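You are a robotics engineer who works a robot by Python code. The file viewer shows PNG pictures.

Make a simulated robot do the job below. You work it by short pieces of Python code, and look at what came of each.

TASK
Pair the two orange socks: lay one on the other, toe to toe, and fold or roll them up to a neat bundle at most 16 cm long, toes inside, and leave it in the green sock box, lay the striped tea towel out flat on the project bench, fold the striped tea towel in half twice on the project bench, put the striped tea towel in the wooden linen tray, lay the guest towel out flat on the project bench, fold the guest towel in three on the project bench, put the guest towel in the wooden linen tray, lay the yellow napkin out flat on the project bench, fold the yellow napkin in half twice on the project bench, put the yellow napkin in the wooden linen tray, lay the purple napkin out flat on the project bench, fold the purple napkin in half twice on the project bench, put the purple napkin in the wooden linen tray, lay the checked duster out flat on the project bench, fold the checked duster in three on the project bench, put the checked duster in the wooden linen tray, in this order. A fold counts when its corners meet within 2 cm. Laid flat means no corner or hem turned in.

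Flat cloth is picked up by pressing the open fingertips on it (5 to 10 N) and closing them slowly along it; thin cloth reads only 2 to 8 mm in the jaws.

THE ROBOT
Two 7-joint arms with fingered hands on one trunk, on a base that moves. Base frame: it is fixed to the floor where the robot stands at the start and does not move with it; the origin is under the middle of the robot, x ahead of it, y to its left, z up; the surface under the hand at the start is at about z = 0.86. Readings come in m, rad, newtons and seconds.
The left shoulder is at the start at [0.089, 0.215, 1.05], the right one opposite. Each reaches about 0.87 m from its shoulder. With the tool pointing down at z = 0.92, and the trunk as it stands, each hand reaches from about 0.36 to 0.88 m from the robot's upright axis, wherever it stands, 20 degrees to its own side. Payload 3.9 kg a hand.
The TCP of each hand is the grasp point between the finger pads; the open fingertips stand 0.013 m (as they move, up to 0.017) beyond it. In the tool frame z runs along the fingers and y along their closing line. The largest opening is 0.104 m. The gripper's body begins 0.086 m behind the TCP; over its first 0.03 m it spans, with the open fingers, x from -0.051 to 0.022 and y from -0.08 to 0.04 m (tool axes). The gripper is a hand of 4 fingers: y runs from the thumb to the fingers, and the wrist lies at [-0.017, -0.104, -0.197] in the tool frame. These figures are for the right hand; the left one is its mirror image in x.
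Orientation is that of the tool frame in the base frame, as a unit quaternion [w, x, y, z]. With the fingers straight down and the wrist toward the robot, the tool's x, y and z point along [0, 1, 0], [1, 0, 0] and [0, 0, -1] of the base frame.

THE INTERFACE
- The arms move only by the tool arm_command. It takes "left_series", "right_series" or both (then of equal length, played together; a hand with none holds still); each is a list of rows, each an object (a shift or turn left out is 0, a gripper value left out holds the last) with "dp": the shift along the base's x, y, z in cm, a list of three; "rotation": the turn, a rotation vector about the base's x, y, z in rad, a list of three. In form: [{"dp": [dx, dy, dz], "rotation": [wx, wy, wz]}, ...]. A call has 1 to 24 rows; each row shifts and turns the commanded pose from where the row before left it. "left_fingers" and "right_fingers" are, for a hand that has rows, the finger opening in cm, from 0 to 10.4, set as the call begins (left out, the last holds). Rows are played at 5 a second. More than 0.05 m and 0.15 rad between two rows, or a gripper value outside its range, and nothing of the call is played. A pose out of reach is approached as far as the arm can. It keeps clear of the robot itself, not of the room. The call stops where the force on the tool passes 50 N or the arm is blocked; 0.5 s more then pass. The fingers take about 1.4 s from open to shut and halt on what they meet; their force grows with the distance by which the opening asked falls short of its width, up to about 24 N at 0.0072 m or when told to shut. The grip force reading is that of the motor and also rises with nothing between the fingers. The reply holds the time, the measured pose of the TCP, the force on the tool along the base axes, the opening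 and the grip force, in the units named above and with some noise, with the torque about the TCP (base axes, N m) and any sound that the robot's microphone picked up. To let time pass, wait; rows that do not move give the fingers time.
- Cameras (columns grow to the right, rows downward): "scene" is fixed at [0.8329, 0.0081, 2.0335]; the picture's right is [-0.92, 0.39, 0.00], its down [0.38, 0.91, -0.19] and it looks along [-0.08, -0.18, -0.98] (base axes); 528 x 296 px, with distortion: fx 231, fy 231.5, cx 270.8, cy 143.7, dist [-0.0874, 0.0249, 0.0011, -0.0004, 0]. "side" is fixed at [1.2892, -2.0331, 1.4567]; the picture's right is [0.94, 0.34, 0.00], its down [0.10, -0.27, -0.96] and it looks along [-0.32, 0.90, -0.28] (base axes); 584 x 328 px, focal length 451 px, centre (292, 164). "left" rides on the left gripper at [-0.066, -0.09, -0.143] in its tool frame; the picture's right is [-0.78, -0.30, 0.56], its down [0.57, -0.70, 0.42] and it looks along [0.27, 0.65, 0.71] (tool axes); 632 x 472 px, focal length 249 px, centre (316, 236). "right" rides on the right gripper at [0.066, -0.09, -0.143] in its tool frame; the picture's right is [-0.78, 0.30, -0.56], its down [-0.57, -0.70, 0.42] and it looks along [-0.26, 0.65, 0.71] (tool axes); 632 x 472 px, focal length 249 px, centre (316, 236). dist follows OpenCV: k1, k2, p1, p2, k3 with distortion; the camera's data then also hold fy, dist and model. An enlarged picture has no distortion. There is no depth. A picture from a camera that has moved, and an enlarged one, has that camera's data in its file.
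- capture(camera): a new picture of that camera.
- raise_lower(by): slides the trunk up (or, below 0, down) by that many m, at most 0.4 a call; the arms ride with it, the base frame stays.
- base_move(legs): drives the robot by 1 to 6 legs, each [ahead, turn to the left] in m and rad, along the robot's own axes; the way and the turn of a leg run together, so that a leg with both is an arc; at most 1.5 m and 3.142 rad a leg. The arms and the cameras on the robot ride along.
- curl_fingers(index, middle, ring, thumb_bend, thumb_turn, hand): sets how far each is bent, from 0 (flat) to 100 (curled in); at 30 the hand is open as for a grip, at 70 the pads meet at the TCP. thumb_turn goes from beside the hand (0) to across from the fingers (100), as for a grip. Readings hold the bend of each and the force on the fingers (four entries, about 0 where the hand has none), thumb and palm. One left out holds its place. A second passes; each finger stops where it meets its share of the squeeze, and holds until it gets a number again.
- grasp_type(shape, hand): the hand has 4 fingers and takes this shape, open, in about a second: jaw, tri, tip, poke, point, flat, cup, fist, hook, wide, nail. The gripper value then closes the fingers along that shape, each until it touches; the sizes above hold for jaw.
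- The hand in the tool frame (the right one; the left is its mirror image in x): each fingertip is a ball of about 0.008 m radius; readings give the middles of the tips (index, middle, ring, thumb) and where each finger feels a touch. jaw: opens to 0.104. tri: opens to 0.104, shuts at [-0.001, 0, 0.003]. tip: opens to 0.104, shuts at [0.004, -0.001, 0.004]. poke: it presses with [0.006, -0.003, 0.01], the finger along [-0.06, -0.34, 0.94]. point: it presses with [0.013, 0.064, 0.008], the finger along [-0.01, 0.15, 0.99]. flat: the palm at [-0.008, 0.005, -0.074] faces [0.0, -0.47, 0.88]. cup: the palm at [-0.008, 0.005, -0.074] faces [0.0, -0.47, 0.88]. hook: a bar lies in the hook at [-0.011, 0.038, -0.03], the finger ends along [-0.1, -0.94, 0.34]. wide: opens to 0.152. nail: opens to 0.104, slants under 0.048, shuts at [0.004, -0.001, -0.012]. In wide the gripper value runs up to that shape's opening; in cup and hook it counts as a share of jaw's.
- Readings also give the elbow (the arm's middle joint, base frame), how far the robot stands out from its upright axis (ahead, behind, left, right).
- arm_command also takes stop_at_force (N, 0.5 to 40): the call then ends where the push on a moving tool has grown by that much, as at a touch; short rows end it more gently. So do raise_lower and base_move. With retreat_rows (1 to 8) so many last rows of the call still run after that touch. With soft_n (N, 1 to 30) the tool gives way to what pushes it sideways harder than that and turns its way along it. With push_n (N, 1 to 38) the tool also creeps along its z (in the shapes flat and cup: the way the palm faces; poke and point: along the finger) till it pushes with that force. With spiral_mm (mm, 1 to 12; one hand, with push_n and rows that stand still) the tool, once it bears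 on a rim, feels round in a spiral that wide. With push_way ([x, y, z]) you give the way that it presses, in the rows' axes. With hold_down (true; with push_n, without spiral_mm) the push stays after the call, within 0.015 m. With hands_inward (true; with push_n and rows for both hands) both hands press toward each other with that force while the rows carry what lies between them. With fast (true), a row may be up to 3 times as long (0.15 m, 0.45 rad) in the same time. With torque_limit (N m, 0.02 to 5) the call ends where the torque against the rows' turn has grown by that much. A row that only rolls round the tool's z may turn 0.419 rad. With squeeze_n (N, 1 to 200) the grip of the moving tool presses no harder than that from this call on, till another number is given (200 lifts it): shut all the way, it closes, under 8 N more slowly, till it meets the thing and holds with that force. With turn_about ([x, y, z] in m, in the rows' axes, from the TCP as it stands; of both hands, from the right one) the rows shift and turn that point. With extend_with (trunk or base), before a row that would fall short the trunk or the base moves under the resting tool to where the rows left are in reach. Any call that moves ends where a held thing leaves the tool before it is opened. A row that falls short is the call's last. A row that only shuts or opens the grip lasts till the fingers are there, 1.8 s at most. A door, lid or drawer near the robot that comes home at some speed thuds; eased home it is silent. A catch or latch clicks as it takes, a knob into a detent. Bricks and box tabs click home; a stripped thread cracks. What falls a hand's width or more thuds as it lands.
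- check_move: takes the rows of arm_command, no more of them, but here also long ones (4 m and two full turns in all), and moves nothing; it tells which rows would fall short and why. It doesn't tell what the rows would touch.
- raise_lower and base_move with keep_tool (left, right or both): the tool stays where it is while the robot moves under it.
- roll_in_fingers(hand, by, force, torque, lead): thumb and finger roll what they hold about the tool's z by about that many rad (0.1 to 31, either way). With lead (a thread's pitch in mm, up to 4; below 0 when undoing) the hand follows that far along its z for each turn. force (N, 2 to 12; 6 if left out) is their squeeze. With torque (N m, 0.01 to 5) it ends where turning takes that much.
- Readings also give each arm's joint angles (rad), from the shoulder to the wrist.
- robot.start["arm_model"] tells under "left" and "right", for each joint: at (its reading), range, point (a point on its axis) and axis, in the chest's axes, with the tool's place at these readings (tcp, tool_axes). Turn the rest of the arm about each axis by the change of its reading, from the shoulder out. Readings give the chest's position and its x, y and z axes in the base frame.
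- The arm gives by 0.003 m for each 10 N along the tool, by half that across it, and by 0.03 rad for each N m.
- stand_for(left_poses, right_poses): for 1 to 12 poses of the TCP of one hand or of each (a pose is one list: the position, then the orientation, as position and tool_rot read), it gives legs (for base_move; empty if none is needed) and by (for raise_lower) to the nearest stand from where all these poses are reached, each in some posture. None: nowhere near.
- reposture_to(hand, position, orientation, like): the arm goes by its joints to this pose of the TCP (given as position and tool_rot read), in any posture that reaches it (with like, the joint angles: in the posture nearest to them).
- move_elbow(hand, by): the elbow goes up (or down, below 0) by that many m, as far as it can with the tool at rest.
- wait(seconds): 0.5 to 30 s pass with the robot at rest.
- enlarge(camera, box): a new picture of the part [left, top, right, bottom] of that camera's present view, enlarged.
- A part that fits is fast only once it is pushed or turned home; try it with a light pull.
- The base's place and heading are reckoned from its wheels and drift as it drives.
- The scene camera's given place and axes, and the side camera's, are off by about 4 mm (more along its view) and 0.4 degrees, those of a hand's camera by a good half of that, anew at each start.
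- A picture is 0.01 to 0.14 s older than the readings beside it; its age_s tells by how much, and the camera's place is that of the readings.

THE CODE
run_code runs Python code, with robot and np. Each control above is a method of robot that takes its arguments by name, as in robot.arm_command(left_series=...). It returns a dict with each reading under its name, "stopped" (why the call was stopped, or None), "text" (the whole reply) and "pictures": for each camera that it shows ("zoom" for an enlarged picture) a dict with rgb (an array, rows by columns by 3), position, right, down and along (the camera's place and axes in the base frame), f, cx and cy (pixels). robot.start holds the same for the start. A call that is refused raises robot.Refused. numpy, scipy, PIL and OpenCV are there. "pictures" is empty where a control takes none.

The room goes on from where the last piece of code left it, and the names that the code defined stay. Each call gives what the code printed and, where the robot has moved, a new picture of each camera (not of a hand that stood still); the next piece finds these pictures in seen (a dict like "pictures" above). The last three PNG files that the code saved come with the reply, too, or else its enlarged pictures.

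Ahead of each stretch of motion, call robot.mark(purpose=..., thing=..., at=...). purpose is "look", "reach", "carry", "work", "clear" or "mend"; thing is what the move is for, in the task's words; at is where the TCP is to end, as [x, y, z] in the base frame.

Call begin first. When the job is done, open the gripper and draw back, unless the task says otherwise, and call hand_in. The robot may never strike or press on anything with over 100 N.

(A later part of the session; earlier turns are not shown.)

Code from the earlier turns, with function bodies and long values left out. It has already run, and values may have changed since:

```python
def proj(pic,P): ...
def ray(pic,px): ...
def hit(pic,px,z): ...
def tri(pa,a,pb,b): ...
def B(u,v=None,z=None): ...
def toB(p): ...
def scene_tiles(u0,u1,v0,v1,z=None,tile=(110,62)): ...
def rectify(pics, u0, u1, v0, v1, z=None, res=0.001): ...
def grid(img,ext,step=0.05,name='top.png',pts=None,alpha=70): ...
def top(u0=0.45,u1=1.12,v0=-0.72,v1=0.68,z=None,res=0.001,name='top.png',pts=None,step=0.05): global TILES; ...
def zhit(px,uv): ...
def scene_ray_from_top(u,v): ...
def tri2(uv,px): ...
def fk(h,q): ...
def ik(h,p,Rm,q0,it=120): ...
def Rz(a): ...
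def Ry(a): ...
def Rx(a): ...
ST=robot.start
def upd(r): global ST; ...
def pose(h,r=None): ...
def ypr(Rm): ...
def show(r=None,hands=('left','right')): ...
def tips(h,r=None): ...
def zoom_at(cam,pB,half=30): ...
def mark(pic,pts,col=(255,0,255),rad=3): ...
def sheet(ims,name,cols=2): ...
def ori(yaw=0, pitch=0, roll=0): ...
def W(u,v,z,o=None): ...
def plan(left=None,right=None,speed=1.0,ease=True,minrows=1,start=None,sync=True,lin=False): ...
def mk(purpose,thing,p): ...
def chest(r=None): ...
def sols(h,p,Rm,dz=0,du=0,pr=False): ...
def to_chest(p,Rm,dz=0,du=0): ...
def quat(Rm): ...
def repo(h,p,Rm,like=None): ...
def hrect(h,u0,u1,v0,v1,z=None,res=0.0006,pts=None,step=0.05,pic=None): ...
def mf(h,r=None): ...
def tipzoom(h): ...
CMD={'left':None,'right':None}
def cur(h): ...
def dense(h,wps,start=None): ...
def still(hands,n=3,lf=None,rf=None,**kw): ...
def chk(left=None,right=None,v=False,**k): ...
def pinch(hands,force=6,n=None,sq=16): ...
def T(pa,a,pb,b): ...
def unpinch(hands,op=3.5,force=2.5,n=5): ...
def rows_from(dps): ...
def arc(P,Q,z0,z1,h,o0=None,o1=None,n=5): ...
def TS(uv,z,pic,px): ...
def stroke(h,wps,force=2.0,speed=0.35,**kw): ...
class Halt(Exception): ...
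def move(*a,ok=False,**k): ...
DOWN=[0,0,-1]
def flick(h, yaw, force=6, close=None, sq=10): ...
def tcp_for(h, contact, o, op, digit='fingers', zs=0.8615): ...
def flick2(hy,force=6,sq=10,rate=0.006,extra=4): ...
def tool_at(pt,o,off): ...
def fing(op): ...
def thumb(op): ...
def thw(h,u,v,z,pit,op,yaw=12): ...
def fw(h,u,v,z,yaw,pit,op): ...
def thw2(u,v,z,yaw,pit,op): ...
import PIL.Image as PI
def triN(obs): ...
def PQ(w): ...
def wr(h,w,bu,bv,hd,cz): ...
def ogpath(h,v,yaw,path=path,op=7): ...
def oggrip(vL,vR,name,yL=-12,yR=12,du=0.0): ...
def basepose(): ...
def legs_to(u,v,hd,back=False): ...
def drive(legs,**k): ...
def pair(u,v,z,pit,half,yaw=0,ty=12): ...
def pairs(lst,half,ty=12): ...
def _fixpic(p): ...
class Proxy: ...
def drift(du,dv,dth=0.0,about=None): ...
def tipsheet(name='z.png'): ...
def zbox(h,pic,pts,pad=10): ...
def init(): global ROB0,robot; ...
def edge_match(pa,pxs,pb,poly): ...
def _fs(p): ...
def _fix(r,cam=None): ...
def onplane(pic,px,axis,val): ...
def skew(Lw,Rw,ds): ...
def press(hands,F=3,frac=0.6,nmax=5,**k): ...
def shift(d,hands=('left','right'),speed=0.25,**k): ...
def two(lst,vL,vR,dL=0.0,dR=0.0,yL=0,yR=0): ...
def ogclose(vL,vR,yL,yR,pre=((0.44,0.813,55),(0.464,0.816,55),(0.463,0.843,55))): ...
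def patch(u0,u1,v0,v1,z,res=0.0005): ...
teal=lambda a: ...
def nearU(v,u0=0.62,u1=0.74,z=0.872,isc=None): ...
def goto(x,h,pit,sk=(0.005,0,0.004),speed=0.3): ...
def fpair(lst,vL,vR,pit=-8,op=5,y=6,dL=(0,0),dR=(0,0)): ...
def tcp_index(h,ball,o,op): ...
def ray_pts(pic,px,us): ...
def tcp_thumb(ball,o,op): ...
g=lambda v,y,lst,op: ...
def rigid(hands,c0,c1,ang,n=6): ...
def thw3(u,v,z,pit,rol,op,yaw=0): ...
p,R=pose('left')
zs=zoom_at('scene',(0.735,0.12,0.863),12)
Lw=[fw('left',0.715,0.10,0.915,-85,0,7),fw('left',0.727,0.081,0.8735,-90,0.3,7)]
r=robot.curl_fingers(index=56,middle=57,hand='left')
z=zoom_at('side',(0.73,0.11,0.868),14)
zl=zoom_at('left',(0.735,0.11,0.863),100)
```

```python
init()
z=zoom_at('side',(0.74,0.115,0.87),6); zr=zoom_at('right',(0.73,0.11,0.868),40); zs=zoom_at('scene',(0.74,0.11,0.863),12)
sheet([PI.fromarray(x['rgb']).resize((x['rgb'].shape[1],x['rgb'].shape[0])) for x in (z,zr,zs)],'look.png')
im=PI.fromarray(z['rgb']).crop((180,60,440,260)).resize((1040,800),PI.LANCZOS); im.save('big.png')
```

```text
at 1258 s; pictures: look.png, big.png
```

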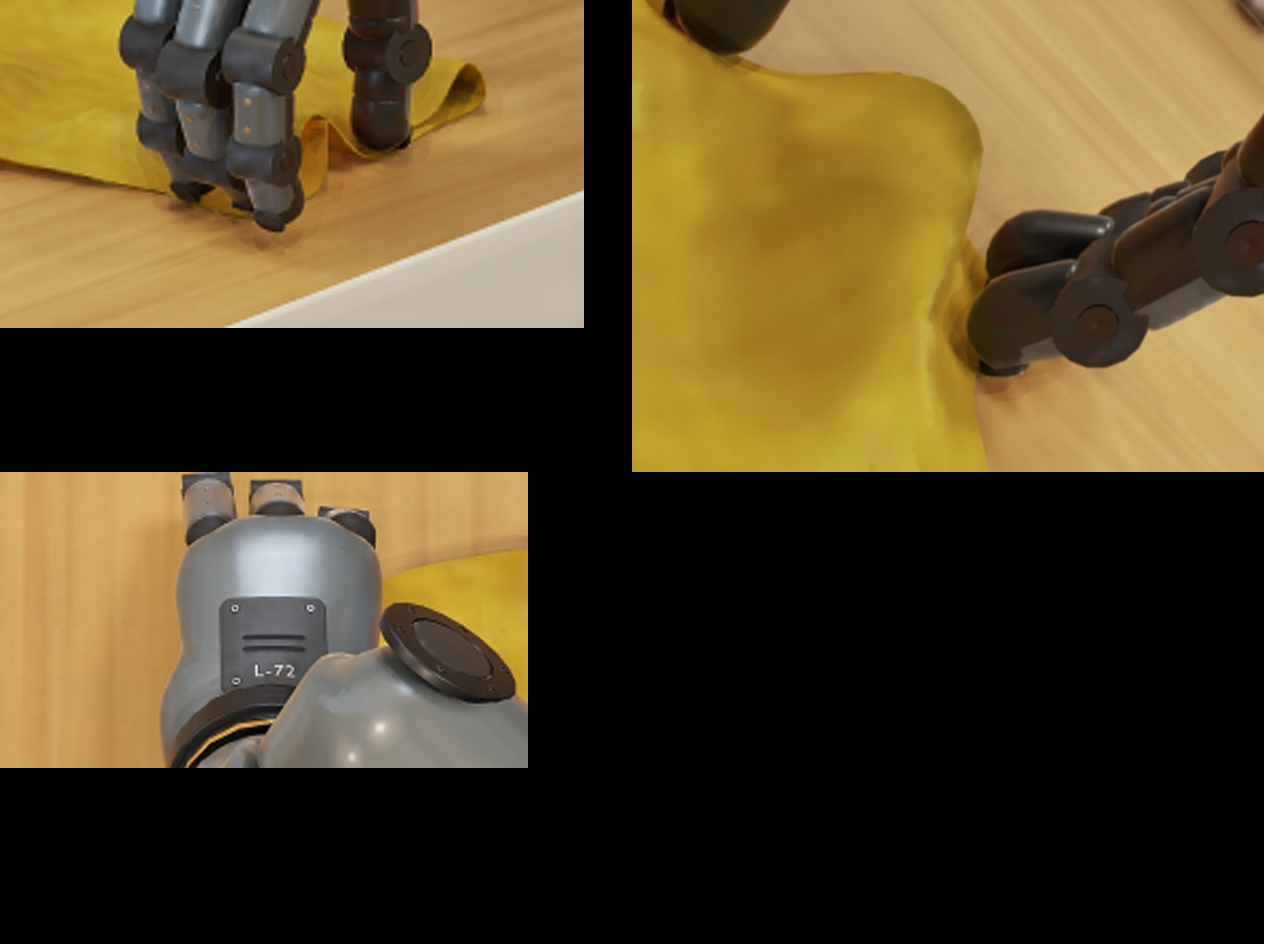

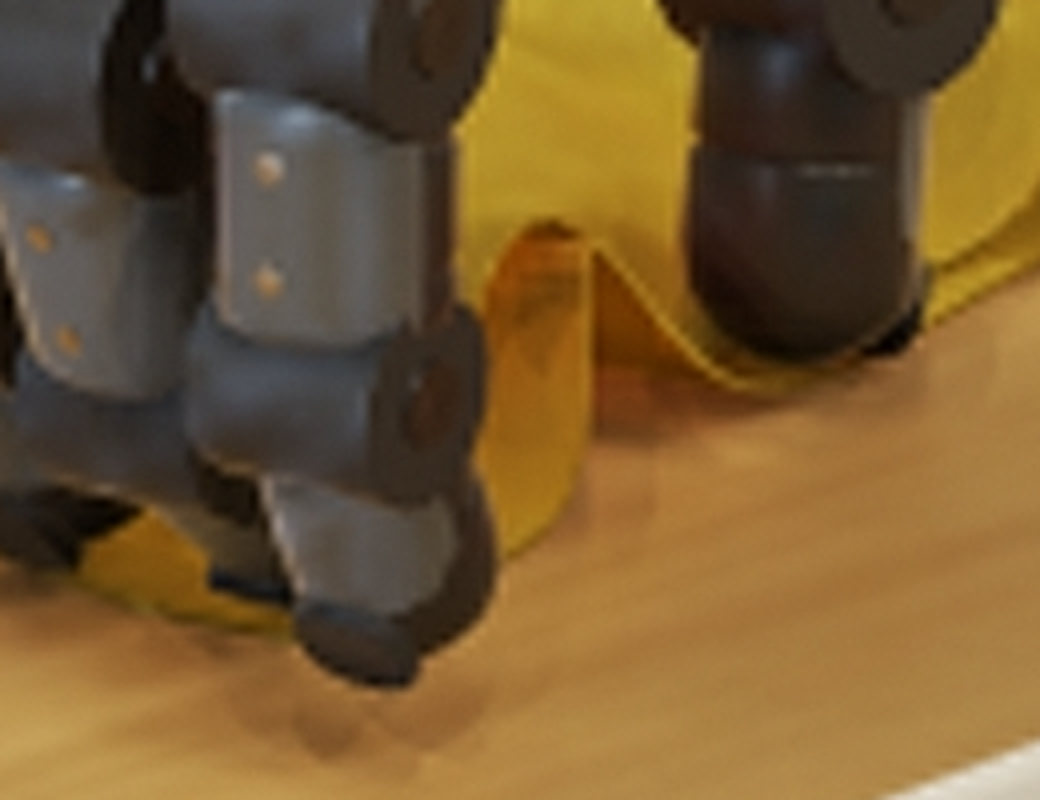

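```python
init()
CMD['left']=None
p,R=pose('left')
mk('clear','yellow napkin',(0.66,0.22,0.94))
r=move([W(p[0],p[1],0.91,R),W(0.66,0.24,0.95,ori(-60,8))],None,speed=0.5)
top(0.40,0.85,-0.12,0.38,res=0.0006)
z=zoom_at('side',(0.74,0.10,0.865),9); zs=zoom_at('scene',(0.735,0.12,0.863),12)
sheet([PI.fromarray(x['rgb']) for x in (z,zs)],'look.png')
```

```text
STOPPED: stopped in row 3 (left hand): the held thing left the tool; the commanded pose is now the measured one
t 1258.5 stopped stopped in row 3 (left hand): the held thing left the tool; the commanded pose is now the measured one
 left  p [0.7282 0.1226 0.8894] ypr [-89.8  -0.4  -0. ] F [-0.   0.3 -0.7] open 0.0547 gf 0.1 ff [0.0, 0.0, 0.0, 0.1, 0.0, 0.0] elb [0.45 0.4  1.17]
 right p [0.4543 0.1283 0.8837] ypr [0.2 7.6 0.2] F [ 0.7  0.1 -1.1] open 0.0613 gf 0.1 ff [0.1, 0.1, 0.0, 0.0, 0.0, 0.1] elb [ 0.34 -0.23  1.07]
Traceback (most recent call last):
  File "code331", line 5, in <module>
    r=move([W(p[0],p[1],0.91,R),W(0.66,0.24,0.95,ori(-60,8))],None,speed=0.5)
  File "code113", line 6, in move
    show(); raise Halt(r['stopped'])
            ^^^^^^^^^^^^^^^^^^^^^^^^
Halt: stopped in row 3 (left hand): the held thing left the tool; the commanded pose is now the measured one
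at 1259 s; pictures: scene, right, left, side
```

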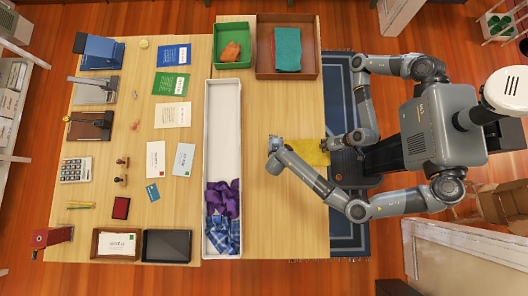

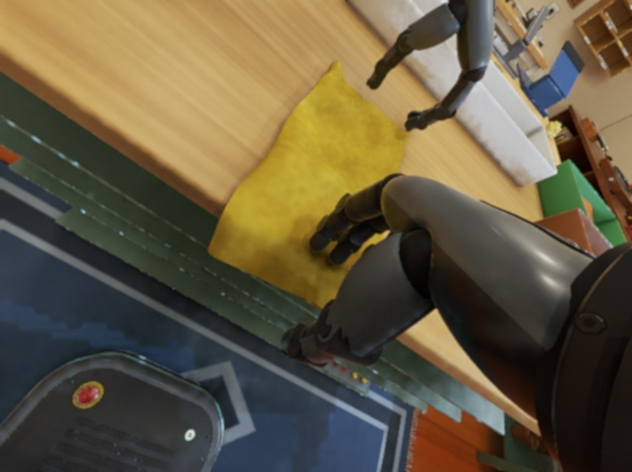

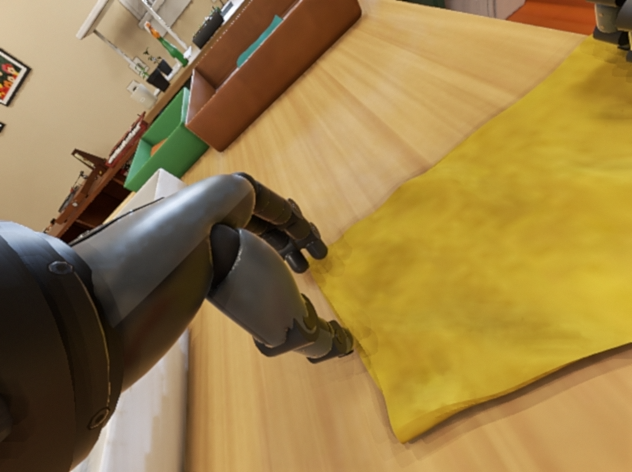

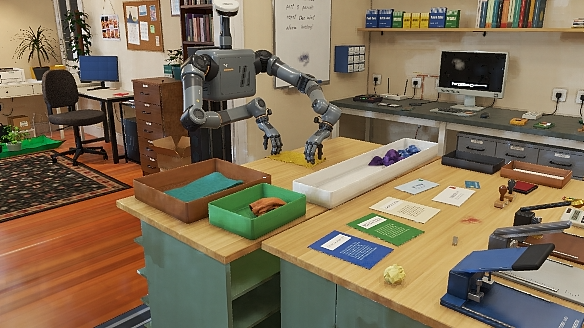

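```python
init()
z=zoom_at('side',(0.74,0.115,0.87),6)
im=PI.fromarray(z['rgb']).crop((140,40,520,280)).resize((1140,720),PI.LANCZOS); im.save('big.png')
zr=zoom_at('right',(0.73,0.10,0.863),40); zl=zoom_at('left',(0.735,0.11,0.863),70)
sheet([PI.fromarray(x['rgb']) for x in (zl,zr)],'look.png')
```

```text
at 1259 s; pictures: big.png, look.png
```

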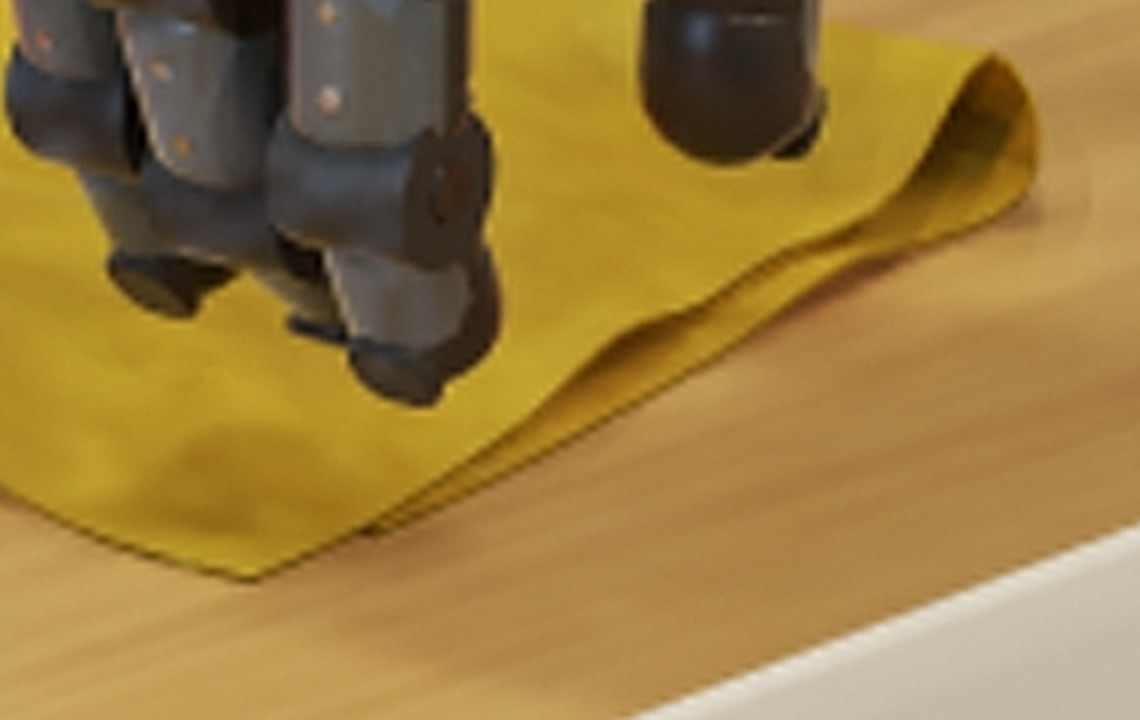

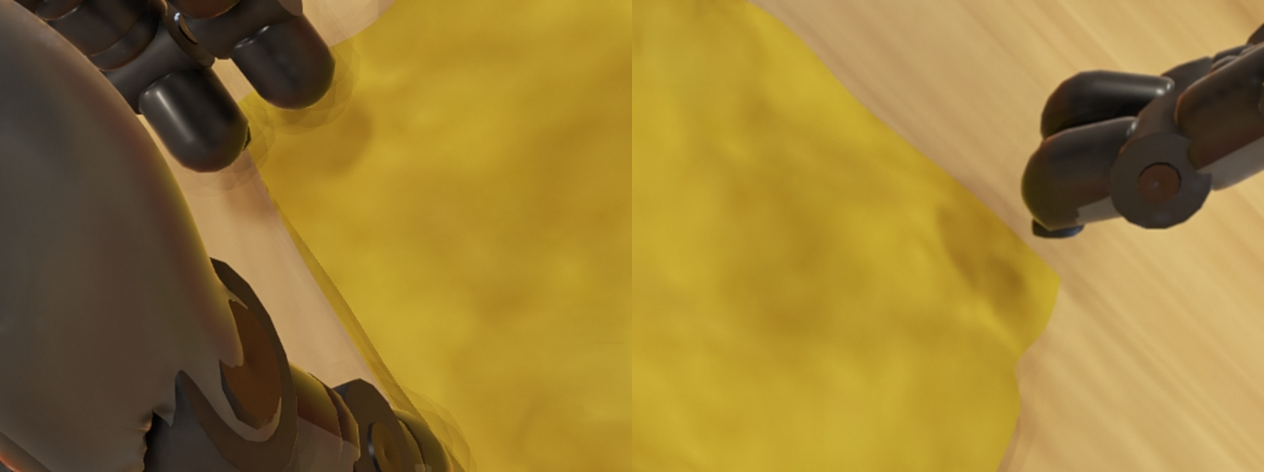

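```python
init()
z=zoom_at('side',(0.60,0.08,0.865),28); z2=zoom_at('side',(0.47,0.07,0.86),8)
zr=zoom_at('right',(0.455,0.10,0.855),70); zl=zoom_at('left',(0.5,0.08,0.863),70)
sheet([PI.fromarray(x['rgb']) for x in (z,z2,zr,zl)],'look.png')
top(0.40,0.80,0.0,0.30,res=0.0004)
```

```text
at 1259 s; pictures: look.png, top.png
```

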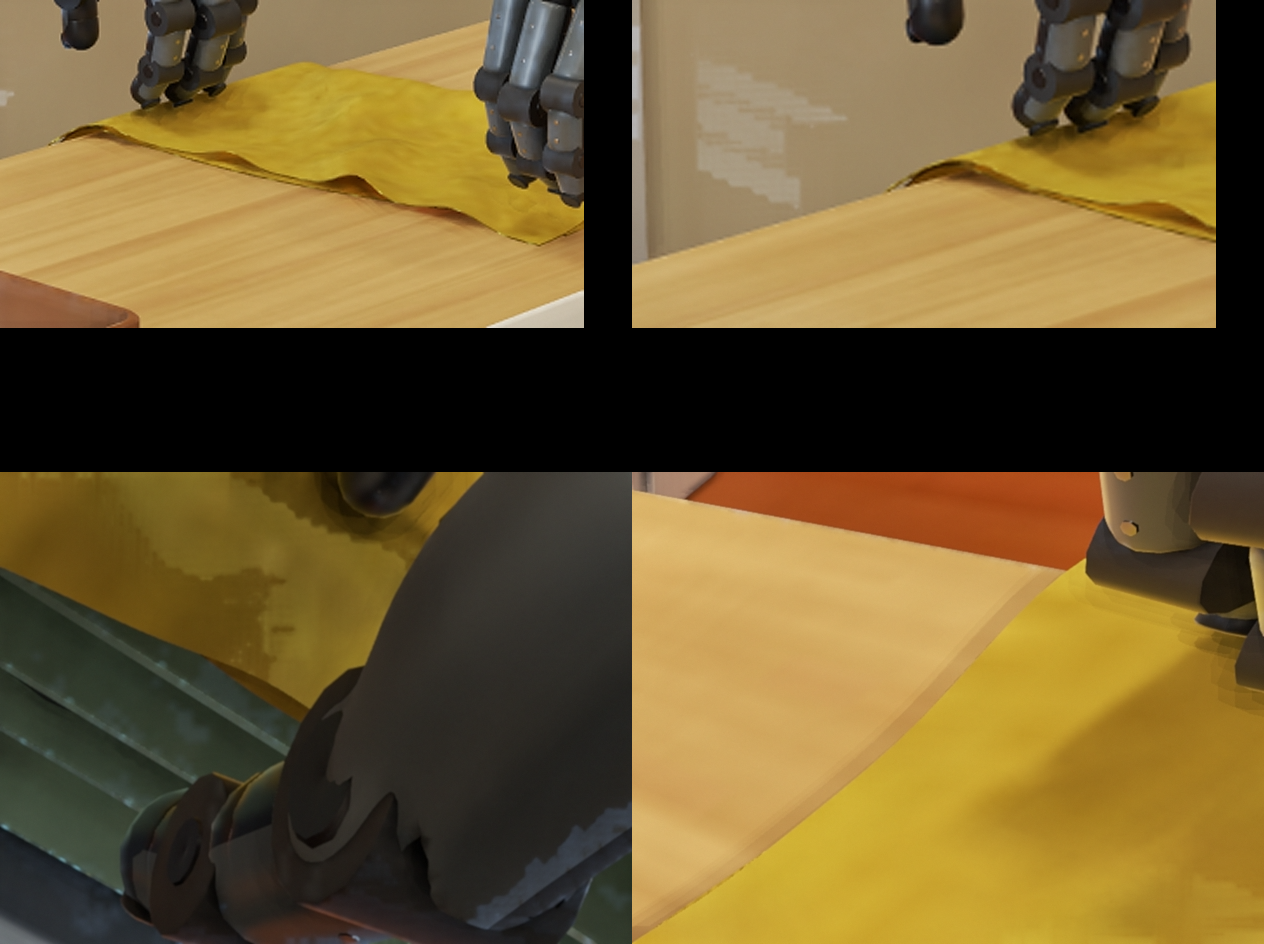

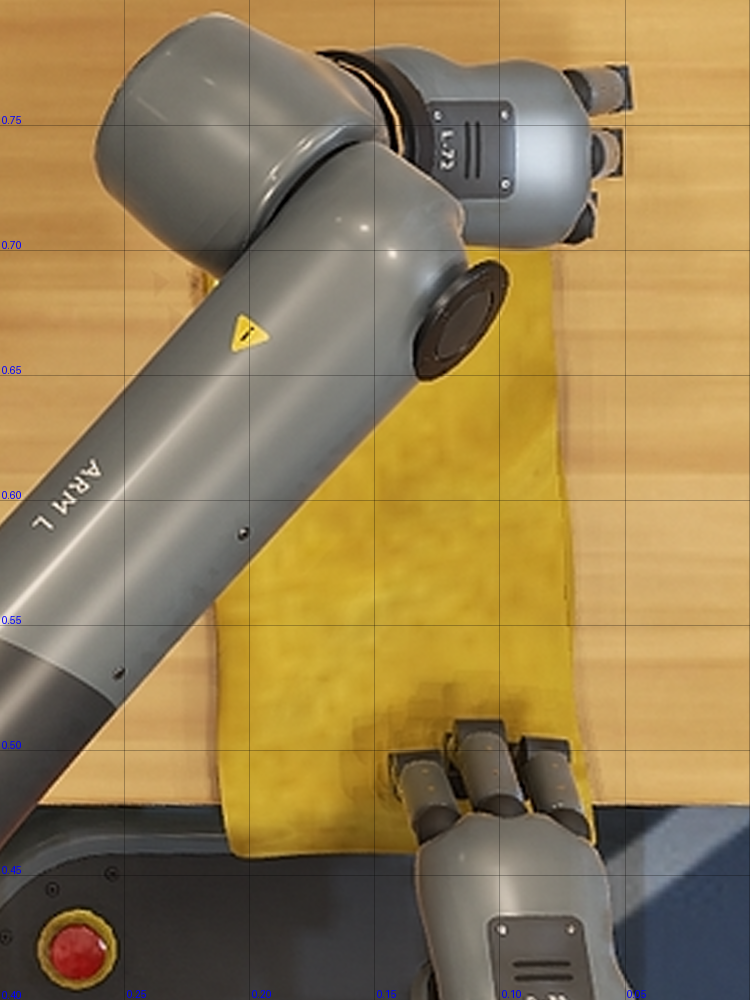

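```python
init()
CMD['left']=CMD['right']=None
mk('mend','yellow napkin',(0.455,0.088,0.878))
Lw=[fw('left',0.718,0.105,0.888,-90,-6,6),fw('left',0.716,0.112,0.8745,-90,-8,6)]
Rw=[fw('right',0.497,0.105,0.886,0,-8,6),fw('right',0.503,0.088,0.8745,0,-8,6)]
if chk(Lw,Rw):
    r=move(Lw,Rw,speed=0.3,lf=6)
    press(['left','right'],3.5)
    still(['left'],3,push_n=7,push_way=DOWN,hold_down=True)
    shift((-0.013,0,0),hands=['right'],speed=0.1,push_n=3.5,push_way=DOWN)
    show(); print(tips('left'),tips('right'))
    z=zoom_at('side',(0.60,0.08,0.865),28); z2=zoom_at('side',(0.47,0.07,0.86),8)
    zr=zoom_at('right',(0.455,0.08,0.855),90)
    sheet([PI.fromarray(x['rgb']) for x in (z,z2,zr)],'look.png')
```

```text
press [([0.7159, 0.1497, 0.8796], 3.6), ([0.4623, 0.0881, 0.8796], 4.3)]
t 1265.2 stopped None
 left  p [0.7155 0.1491 0.8787] ypr [-90.    7.6   0.4] F [-0.9  0.2  7.3] open 0.0607 gf 0.1 ff [0.0, 0.1, 0.1, 0.0, 0.0, 0.0] elb [0.45 0.41 1.18]
 right p [0.4496 0.0886 0.8796] ypr [ 0.1  7.6 -0.2] F [ 0.5 -0.7  5.1] open 0.0632 gf 0.0 ff [0.1, 0.0, 0.0, 0.1, 0.1, 0.0] elb [ 0.32 -0.27  1.08]
[[0.70491767 0.11291402 0.87000183]
 [0.72681955 0.11086555 0.86946229]
 [0.74800204 0.11176725 0.87253785]
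 [0.71502007 0.18788162 0.88051609]] [[0.48677438 0.09868964 0.87038184]
 [0.48749675 0.07719048 0.87026268]
 [0.48574074 0.05519779 0.87350121]
 [0.41103272 0.08888117 0.88179825]]
at 1266 s; pictures: scene, right, left, side, look.png
```

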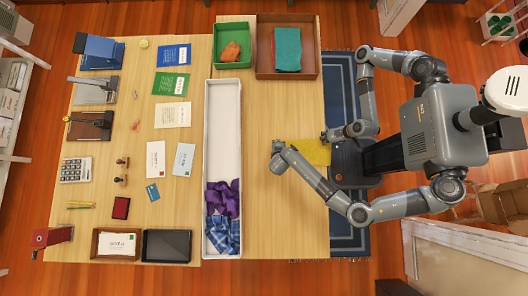

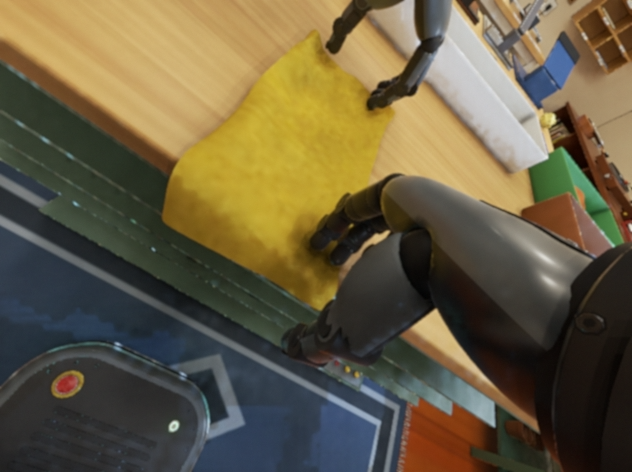

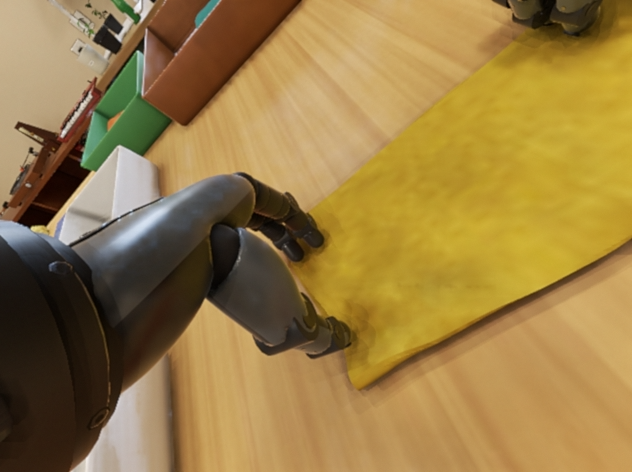

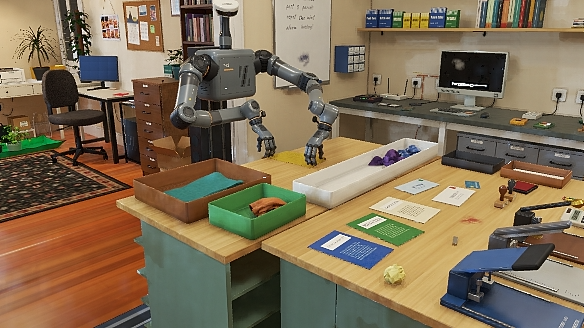

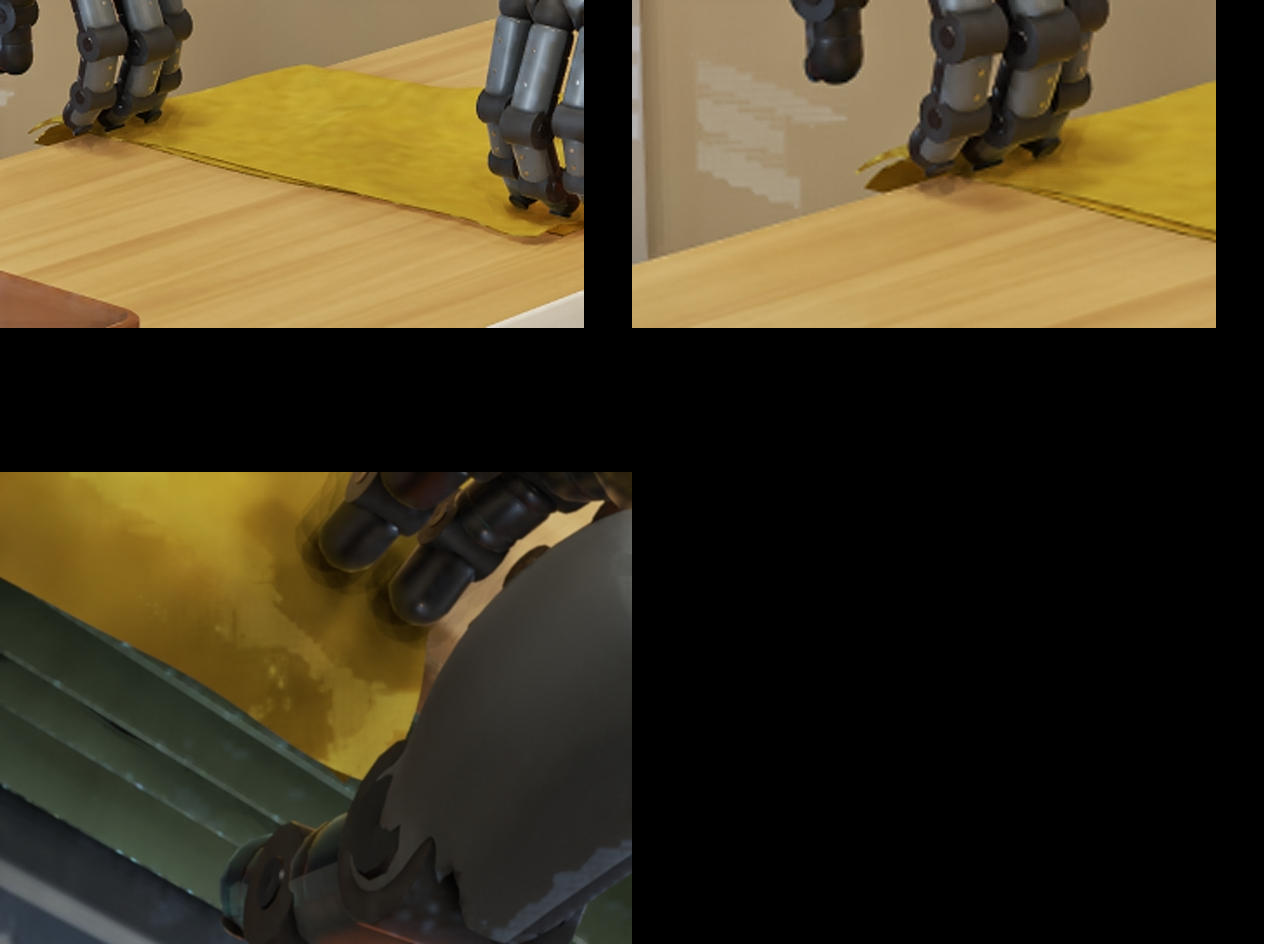

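```python
init()
CMD['left']=CMD['right']=None
vL,vR=0.188,0.080
p,R=pose('left')
pR=[(0.411,0.088,0.900,-5,2),(0.404,0.075,0.905,5,8),(0.402,0.072,0.882,20,15),(0.401,vR,0.835,42,22),(0.44,vR,0.803,54,22),(0.47,vR,0.806,55,22)]
pL=[(0.53,0.30,0.93,12,-8,-35),(0.41,0.25,0.89,25,-18,-5),(0.401,vL+0.005,0.835,42,-22,0),(0.44,vL,0.803,54,-22,0),(0.47,vL,0.806,55,-22,0)]
Rw=[thw3(u,v,z_,p_,ro,7) for u,v,z_,p_,ro in pR]; Lw=[W(p[0],p[1]+0.005,0.905,R)]+[thw3(u,v,z_,p_,ro,7,y) for u,v,z_,p_,ro,y in pL]
if chk(Lw,Rw):
    mk('reach','yellow napkin',Rw[-1][0])
    r=move(Lw[:1],Rw[:1],speed=0.5)
    r=move(Lw[1:],Rw[1:],speed=0.65,lf=7,rf=7)
    show(); print(tips('left'),tips('right'))
    zl=zoom_at('left',(0.465,vL-0.02,0.84),110); zr=zoom_at('right',(0.465,vR+0.02,0.84),110)
    z=zoom_at('side',(0.47,0.08,0.86),14)
    sheet([PI.fromarray(x['rgb']) for x in (zl,zr,z)],'look.png')
    top(0.40,0.80,0.0,0.30,res=0.0005)
```

```text
t 1275.4 stopped None
 left  p [0.4941 0.1888 0.8433] ypr [ -0.1 -54.7 -22.1] F [ 0.3 -0.1  0.4] open 0.0706 gf 0.1 ff [0.0, 0.0, 0.1, 0.1, 0.1, 0.0] elb [0.   0.38 1.03]
 right p [0.4905 0.0788 0.8446] ypr [ -0.  -54.9  22.3] F [ 0.4  0.2 -0.8] open 0.0696 gf 0.0 ff [0.0, 0.0, 0.0, 0.1, 0.1, 0.1] elb [ 0.26 -0.28  1.06]
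[[0.51876172 0.1772757  0.87853537]
 [0.52513417 0.19765503 0.87319077]
 [0.52911941 0.21883424 0.87063749]
 [0.47122897 0.18714783 0.80572487]] [[0.51380571 0.09011459 0.87966405]
 [0.5216768  0.07028988 0.87546679]
 [0.52622947 0.04857016 0.87140026]
 [0.46748974 0.08019352 0.80648411]]
at 1276 s; pictures: scene, right, left, side, look.png, top.png
```

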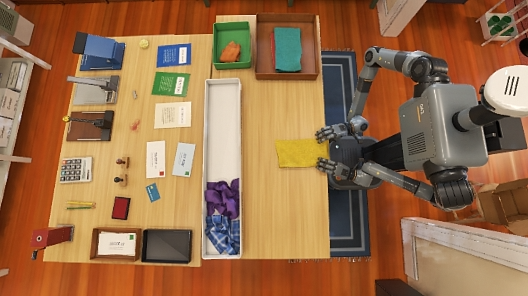

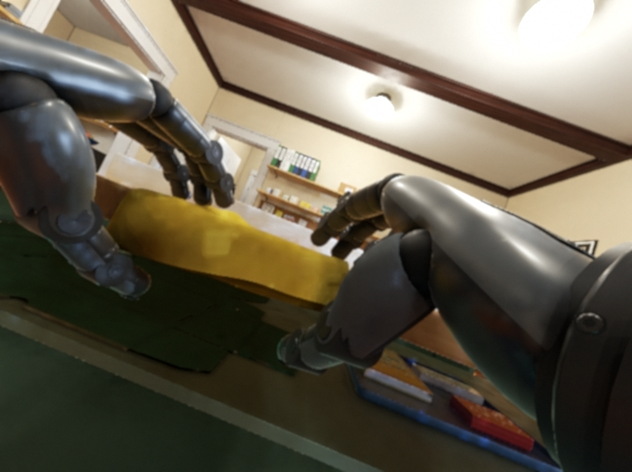

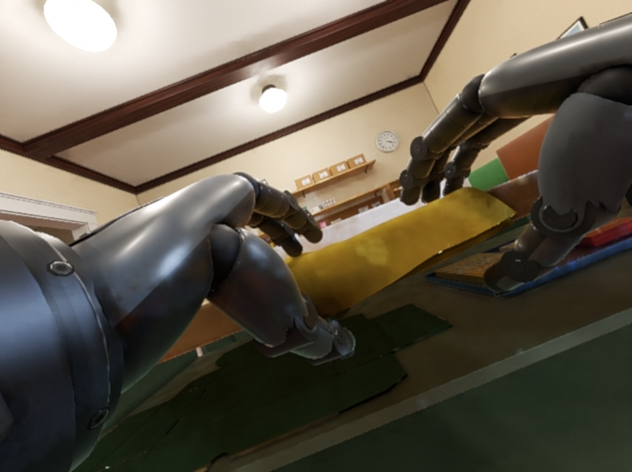

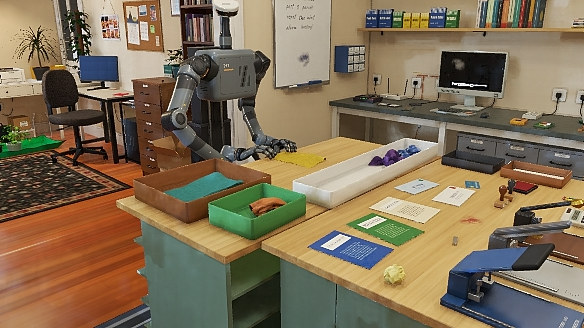

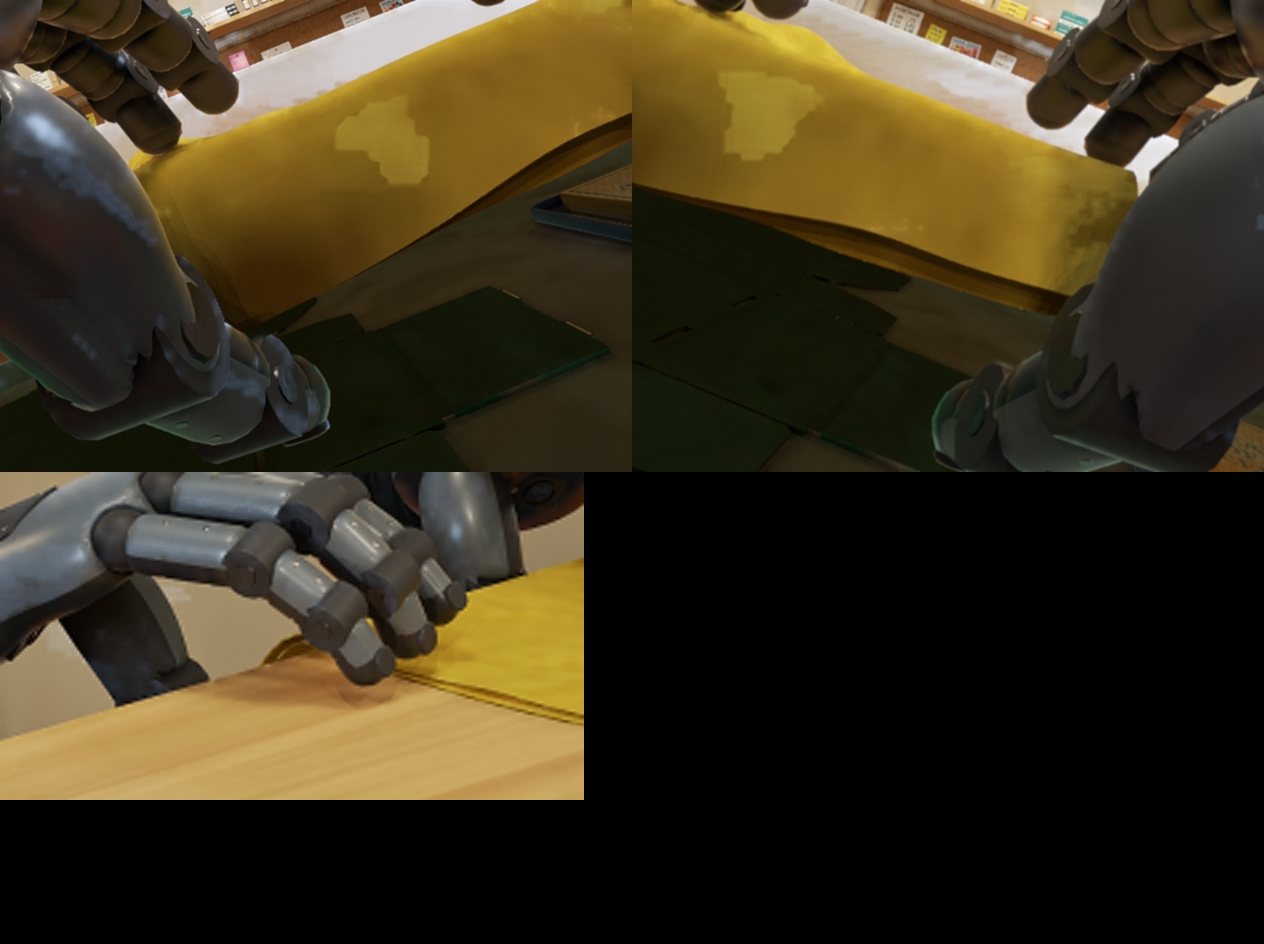

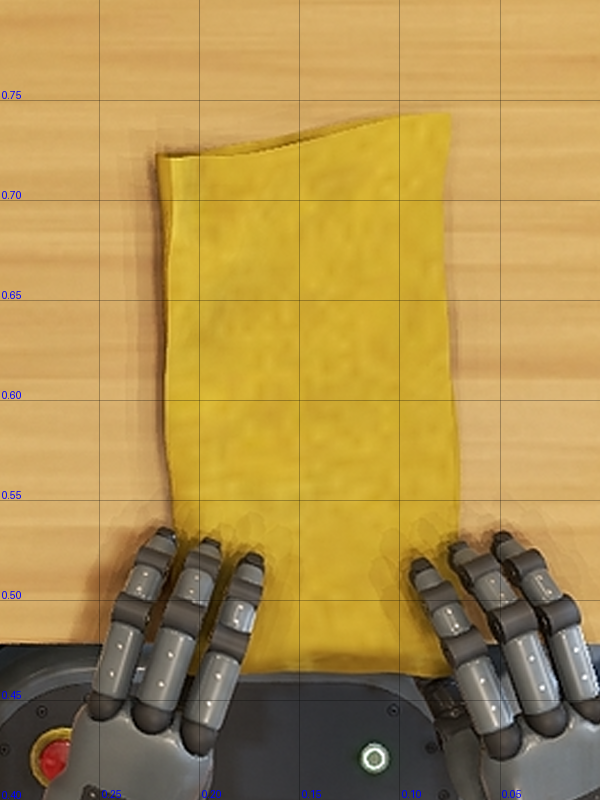

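```python
init()
zc=zoom_at('left',(0.465,0.07,0.835),35); zc2=zoom_at('right',(0.465,0.20,0.83),40)
sheet([PI.fromarray(x['rgb']) for x in (zc,zc2)],'look.png')
for u in (0.458,0.464,0.470): print(u,onplane(zl,(250,322),0,u),onplane(zl,(400,250),0,u),onplane(zr,(430,292),0,u),onplane(zr,(420,315),0,u))
```

```text
0.458 [0.458 0.187 0.831] [0.458 0.154 0.833] [0.458 0.075 0.839] [0.458 0.075 0.834]
0.464 [0.464 0.187 0.83 ] [0.464 0.153 0.832] [0.464 0.074 0.839] [0.464 0.074 0.833]
0.47 [0.47  0.188 0.828] [0.47  0.152 0.83 ] [0.47  0.073 0.838] [0.47  0.074 0.832]
at 1276 s; pictures: look.png
```

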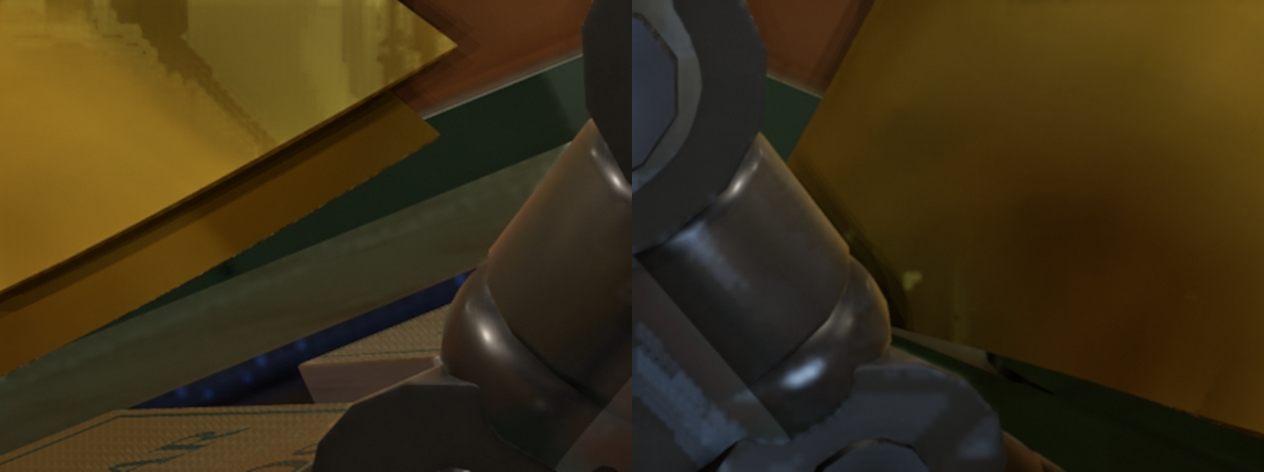

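```python
init()
mk('reach','yellow napkin',(0.475,vR,0.882))
def og2(vL,vR,ro,lst,op): 
    return ([thw3(u,vL,z_,55,-ro,op) for u,z_ in lst] if vL is not None else None),([thw3(u,vR,z_,55,ro,op) for u,z_ in lst] if vR is not None else None)
vL,vR=0.188,0.081
r=move(*og2(vL,vR,22,[(0.479,0.810),(0.479,0.822),(0.468,0.833),(0.467,0.843)],7),speed=0.15)
show(); print(tips('left')[3],tips('right')[3])
zl=zoom_at('left',(0.465,vL-0.02,0.85),110); zr=zoom_at('right',(0.465,vR+0.02,0.85),110)
z=zoom_at('side',(0.47,0.08,0.86),14)
sheet([PI.fromarray(x['rgb']) for x in (zl,zr,z)],'look.png')
```

```text
t 1278.0 stopped None
 left  p [0.4909 0.1881 0.8822] ypr [ -0.2 -55.3 -22. ] F [-0.8 -0.2 -0.2] open 0.0706 gf 0.0 ff [0.0, 0.0, 0.1, 0.0, 0.0, 0.0] elb [-0.01  0.37  1.04]
 right p [0.4909 0.0807 0.8794] ypr [ -0.5 -55.3  22.2] F [-0.5  0.3 -0.3] open 0.07 gf 0.0 ff [0.0, 0.1, 0.0, 0.1, 0.4, 0.1] elb [ 0.26 -0.29  1.07]
[0.46840463 0.18650625 0.84440678] [0.46818325 0.08226238 0.84111262]
at 1278 s; pictures: scene, right, left, side, look.png
```

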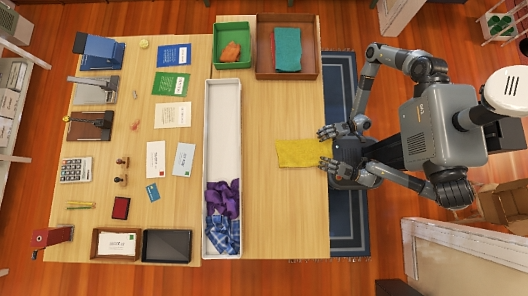

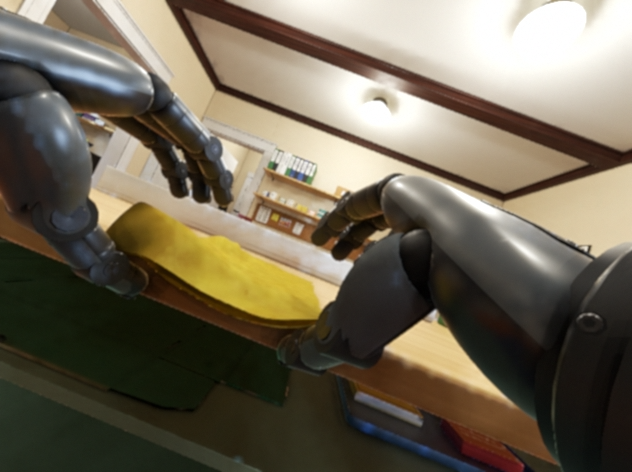

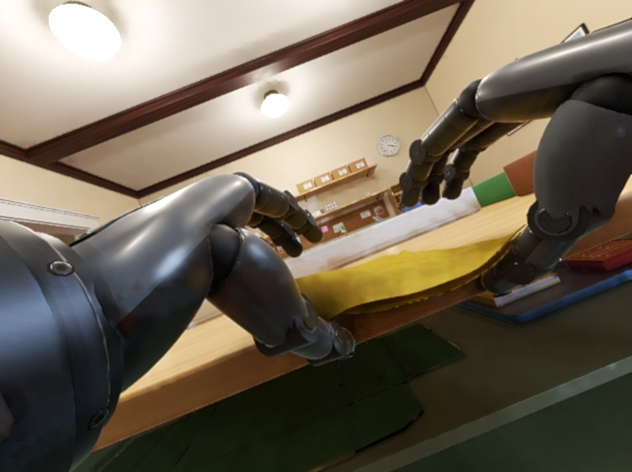

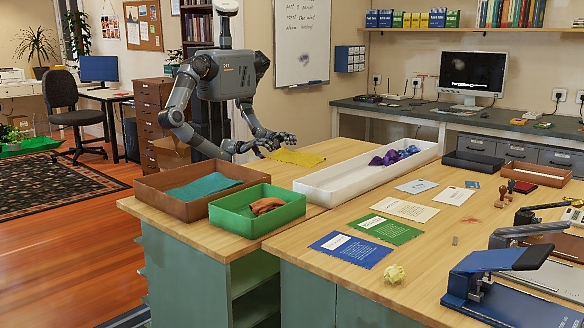

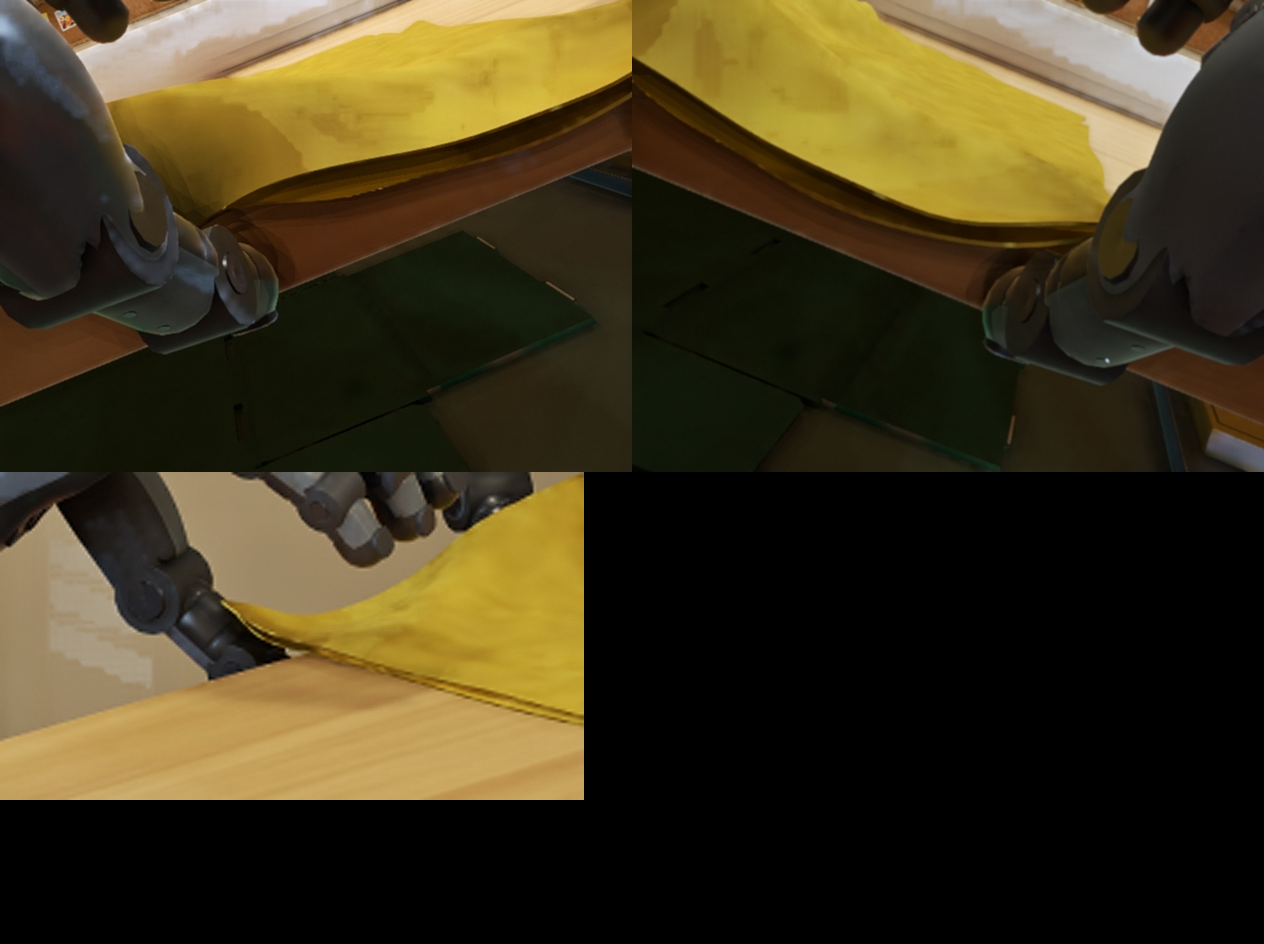

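```python
init()
mk('reach','yellow napkin',(0.475,vR,0.882))
r=move(*og2(vL,vR,22,[(0.466,0.859)],3.5),minrows=3,speed=0.3,lf=3.5,rf=3.5)
Lw,_=og2(vL,vR,22,[(0.471,0.874)],0); _,Rw=og2(vL,vR,22,[(0.466,0.872)],0)
r=move(Lw,Rw,minrows=2,hold=6,squeeze_n=18,lf=0,rf=0)
show(); print(tips('left'),tips('right'))
zl=zoom_at('left',(0.465,vL-0.02,0.875),110); zr=zoom_at('right',(0.465,vR+0.02,0.875),110)
z=zoom_at('side',(0.47,0.10,0.87),14)
sheet([PI.fromarray(x['rgb']) for x in (zl,zr,z)],'look.png')
top(0.40,0.80,0.0,0.30,res=0.0005)
```

```text
t 1281.3 stopped None
 left  p [0.4754 0.1888 0.8854] ypr [ -0.2 -55.3 -22. ] F [ 0.2 -0.6  2.1] open 0.0001 gf 10.2 ff [0.0, 0.1, 0.0, 0.0, 0.0, 0.0] elb [-0.03  0.38  1.05]
 right p [0.4703 0.0804 0.8798] ypr [ -0.5 -55.3  22.2] F [-0.1 -0.4 -0.7] open 0.0012 gf 0.1 ff [0.0, 0.0, 0.1, 0.0, 0.1, 0.0] elb [ 0.25 -0.3   1.07]
[[0.47950041 0.18036101 0.88944265]
 [0.48617581 0.19730999 0.88509513]
 [0.48469591 0.21561947 0.87995383]
 [0.4728203  0.18739216 0.87462007]] [[0.4707346  0.08820698 0.8802574 ]
 [0.47675127 0.07097306 0.87478002]
 [0.47907291 0.05295853 0.87306928]
 [0.46213767 0.0813469  0.86427735]]
at 1283 s; pictures: scene, right, left, side, look.png, top.png
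```

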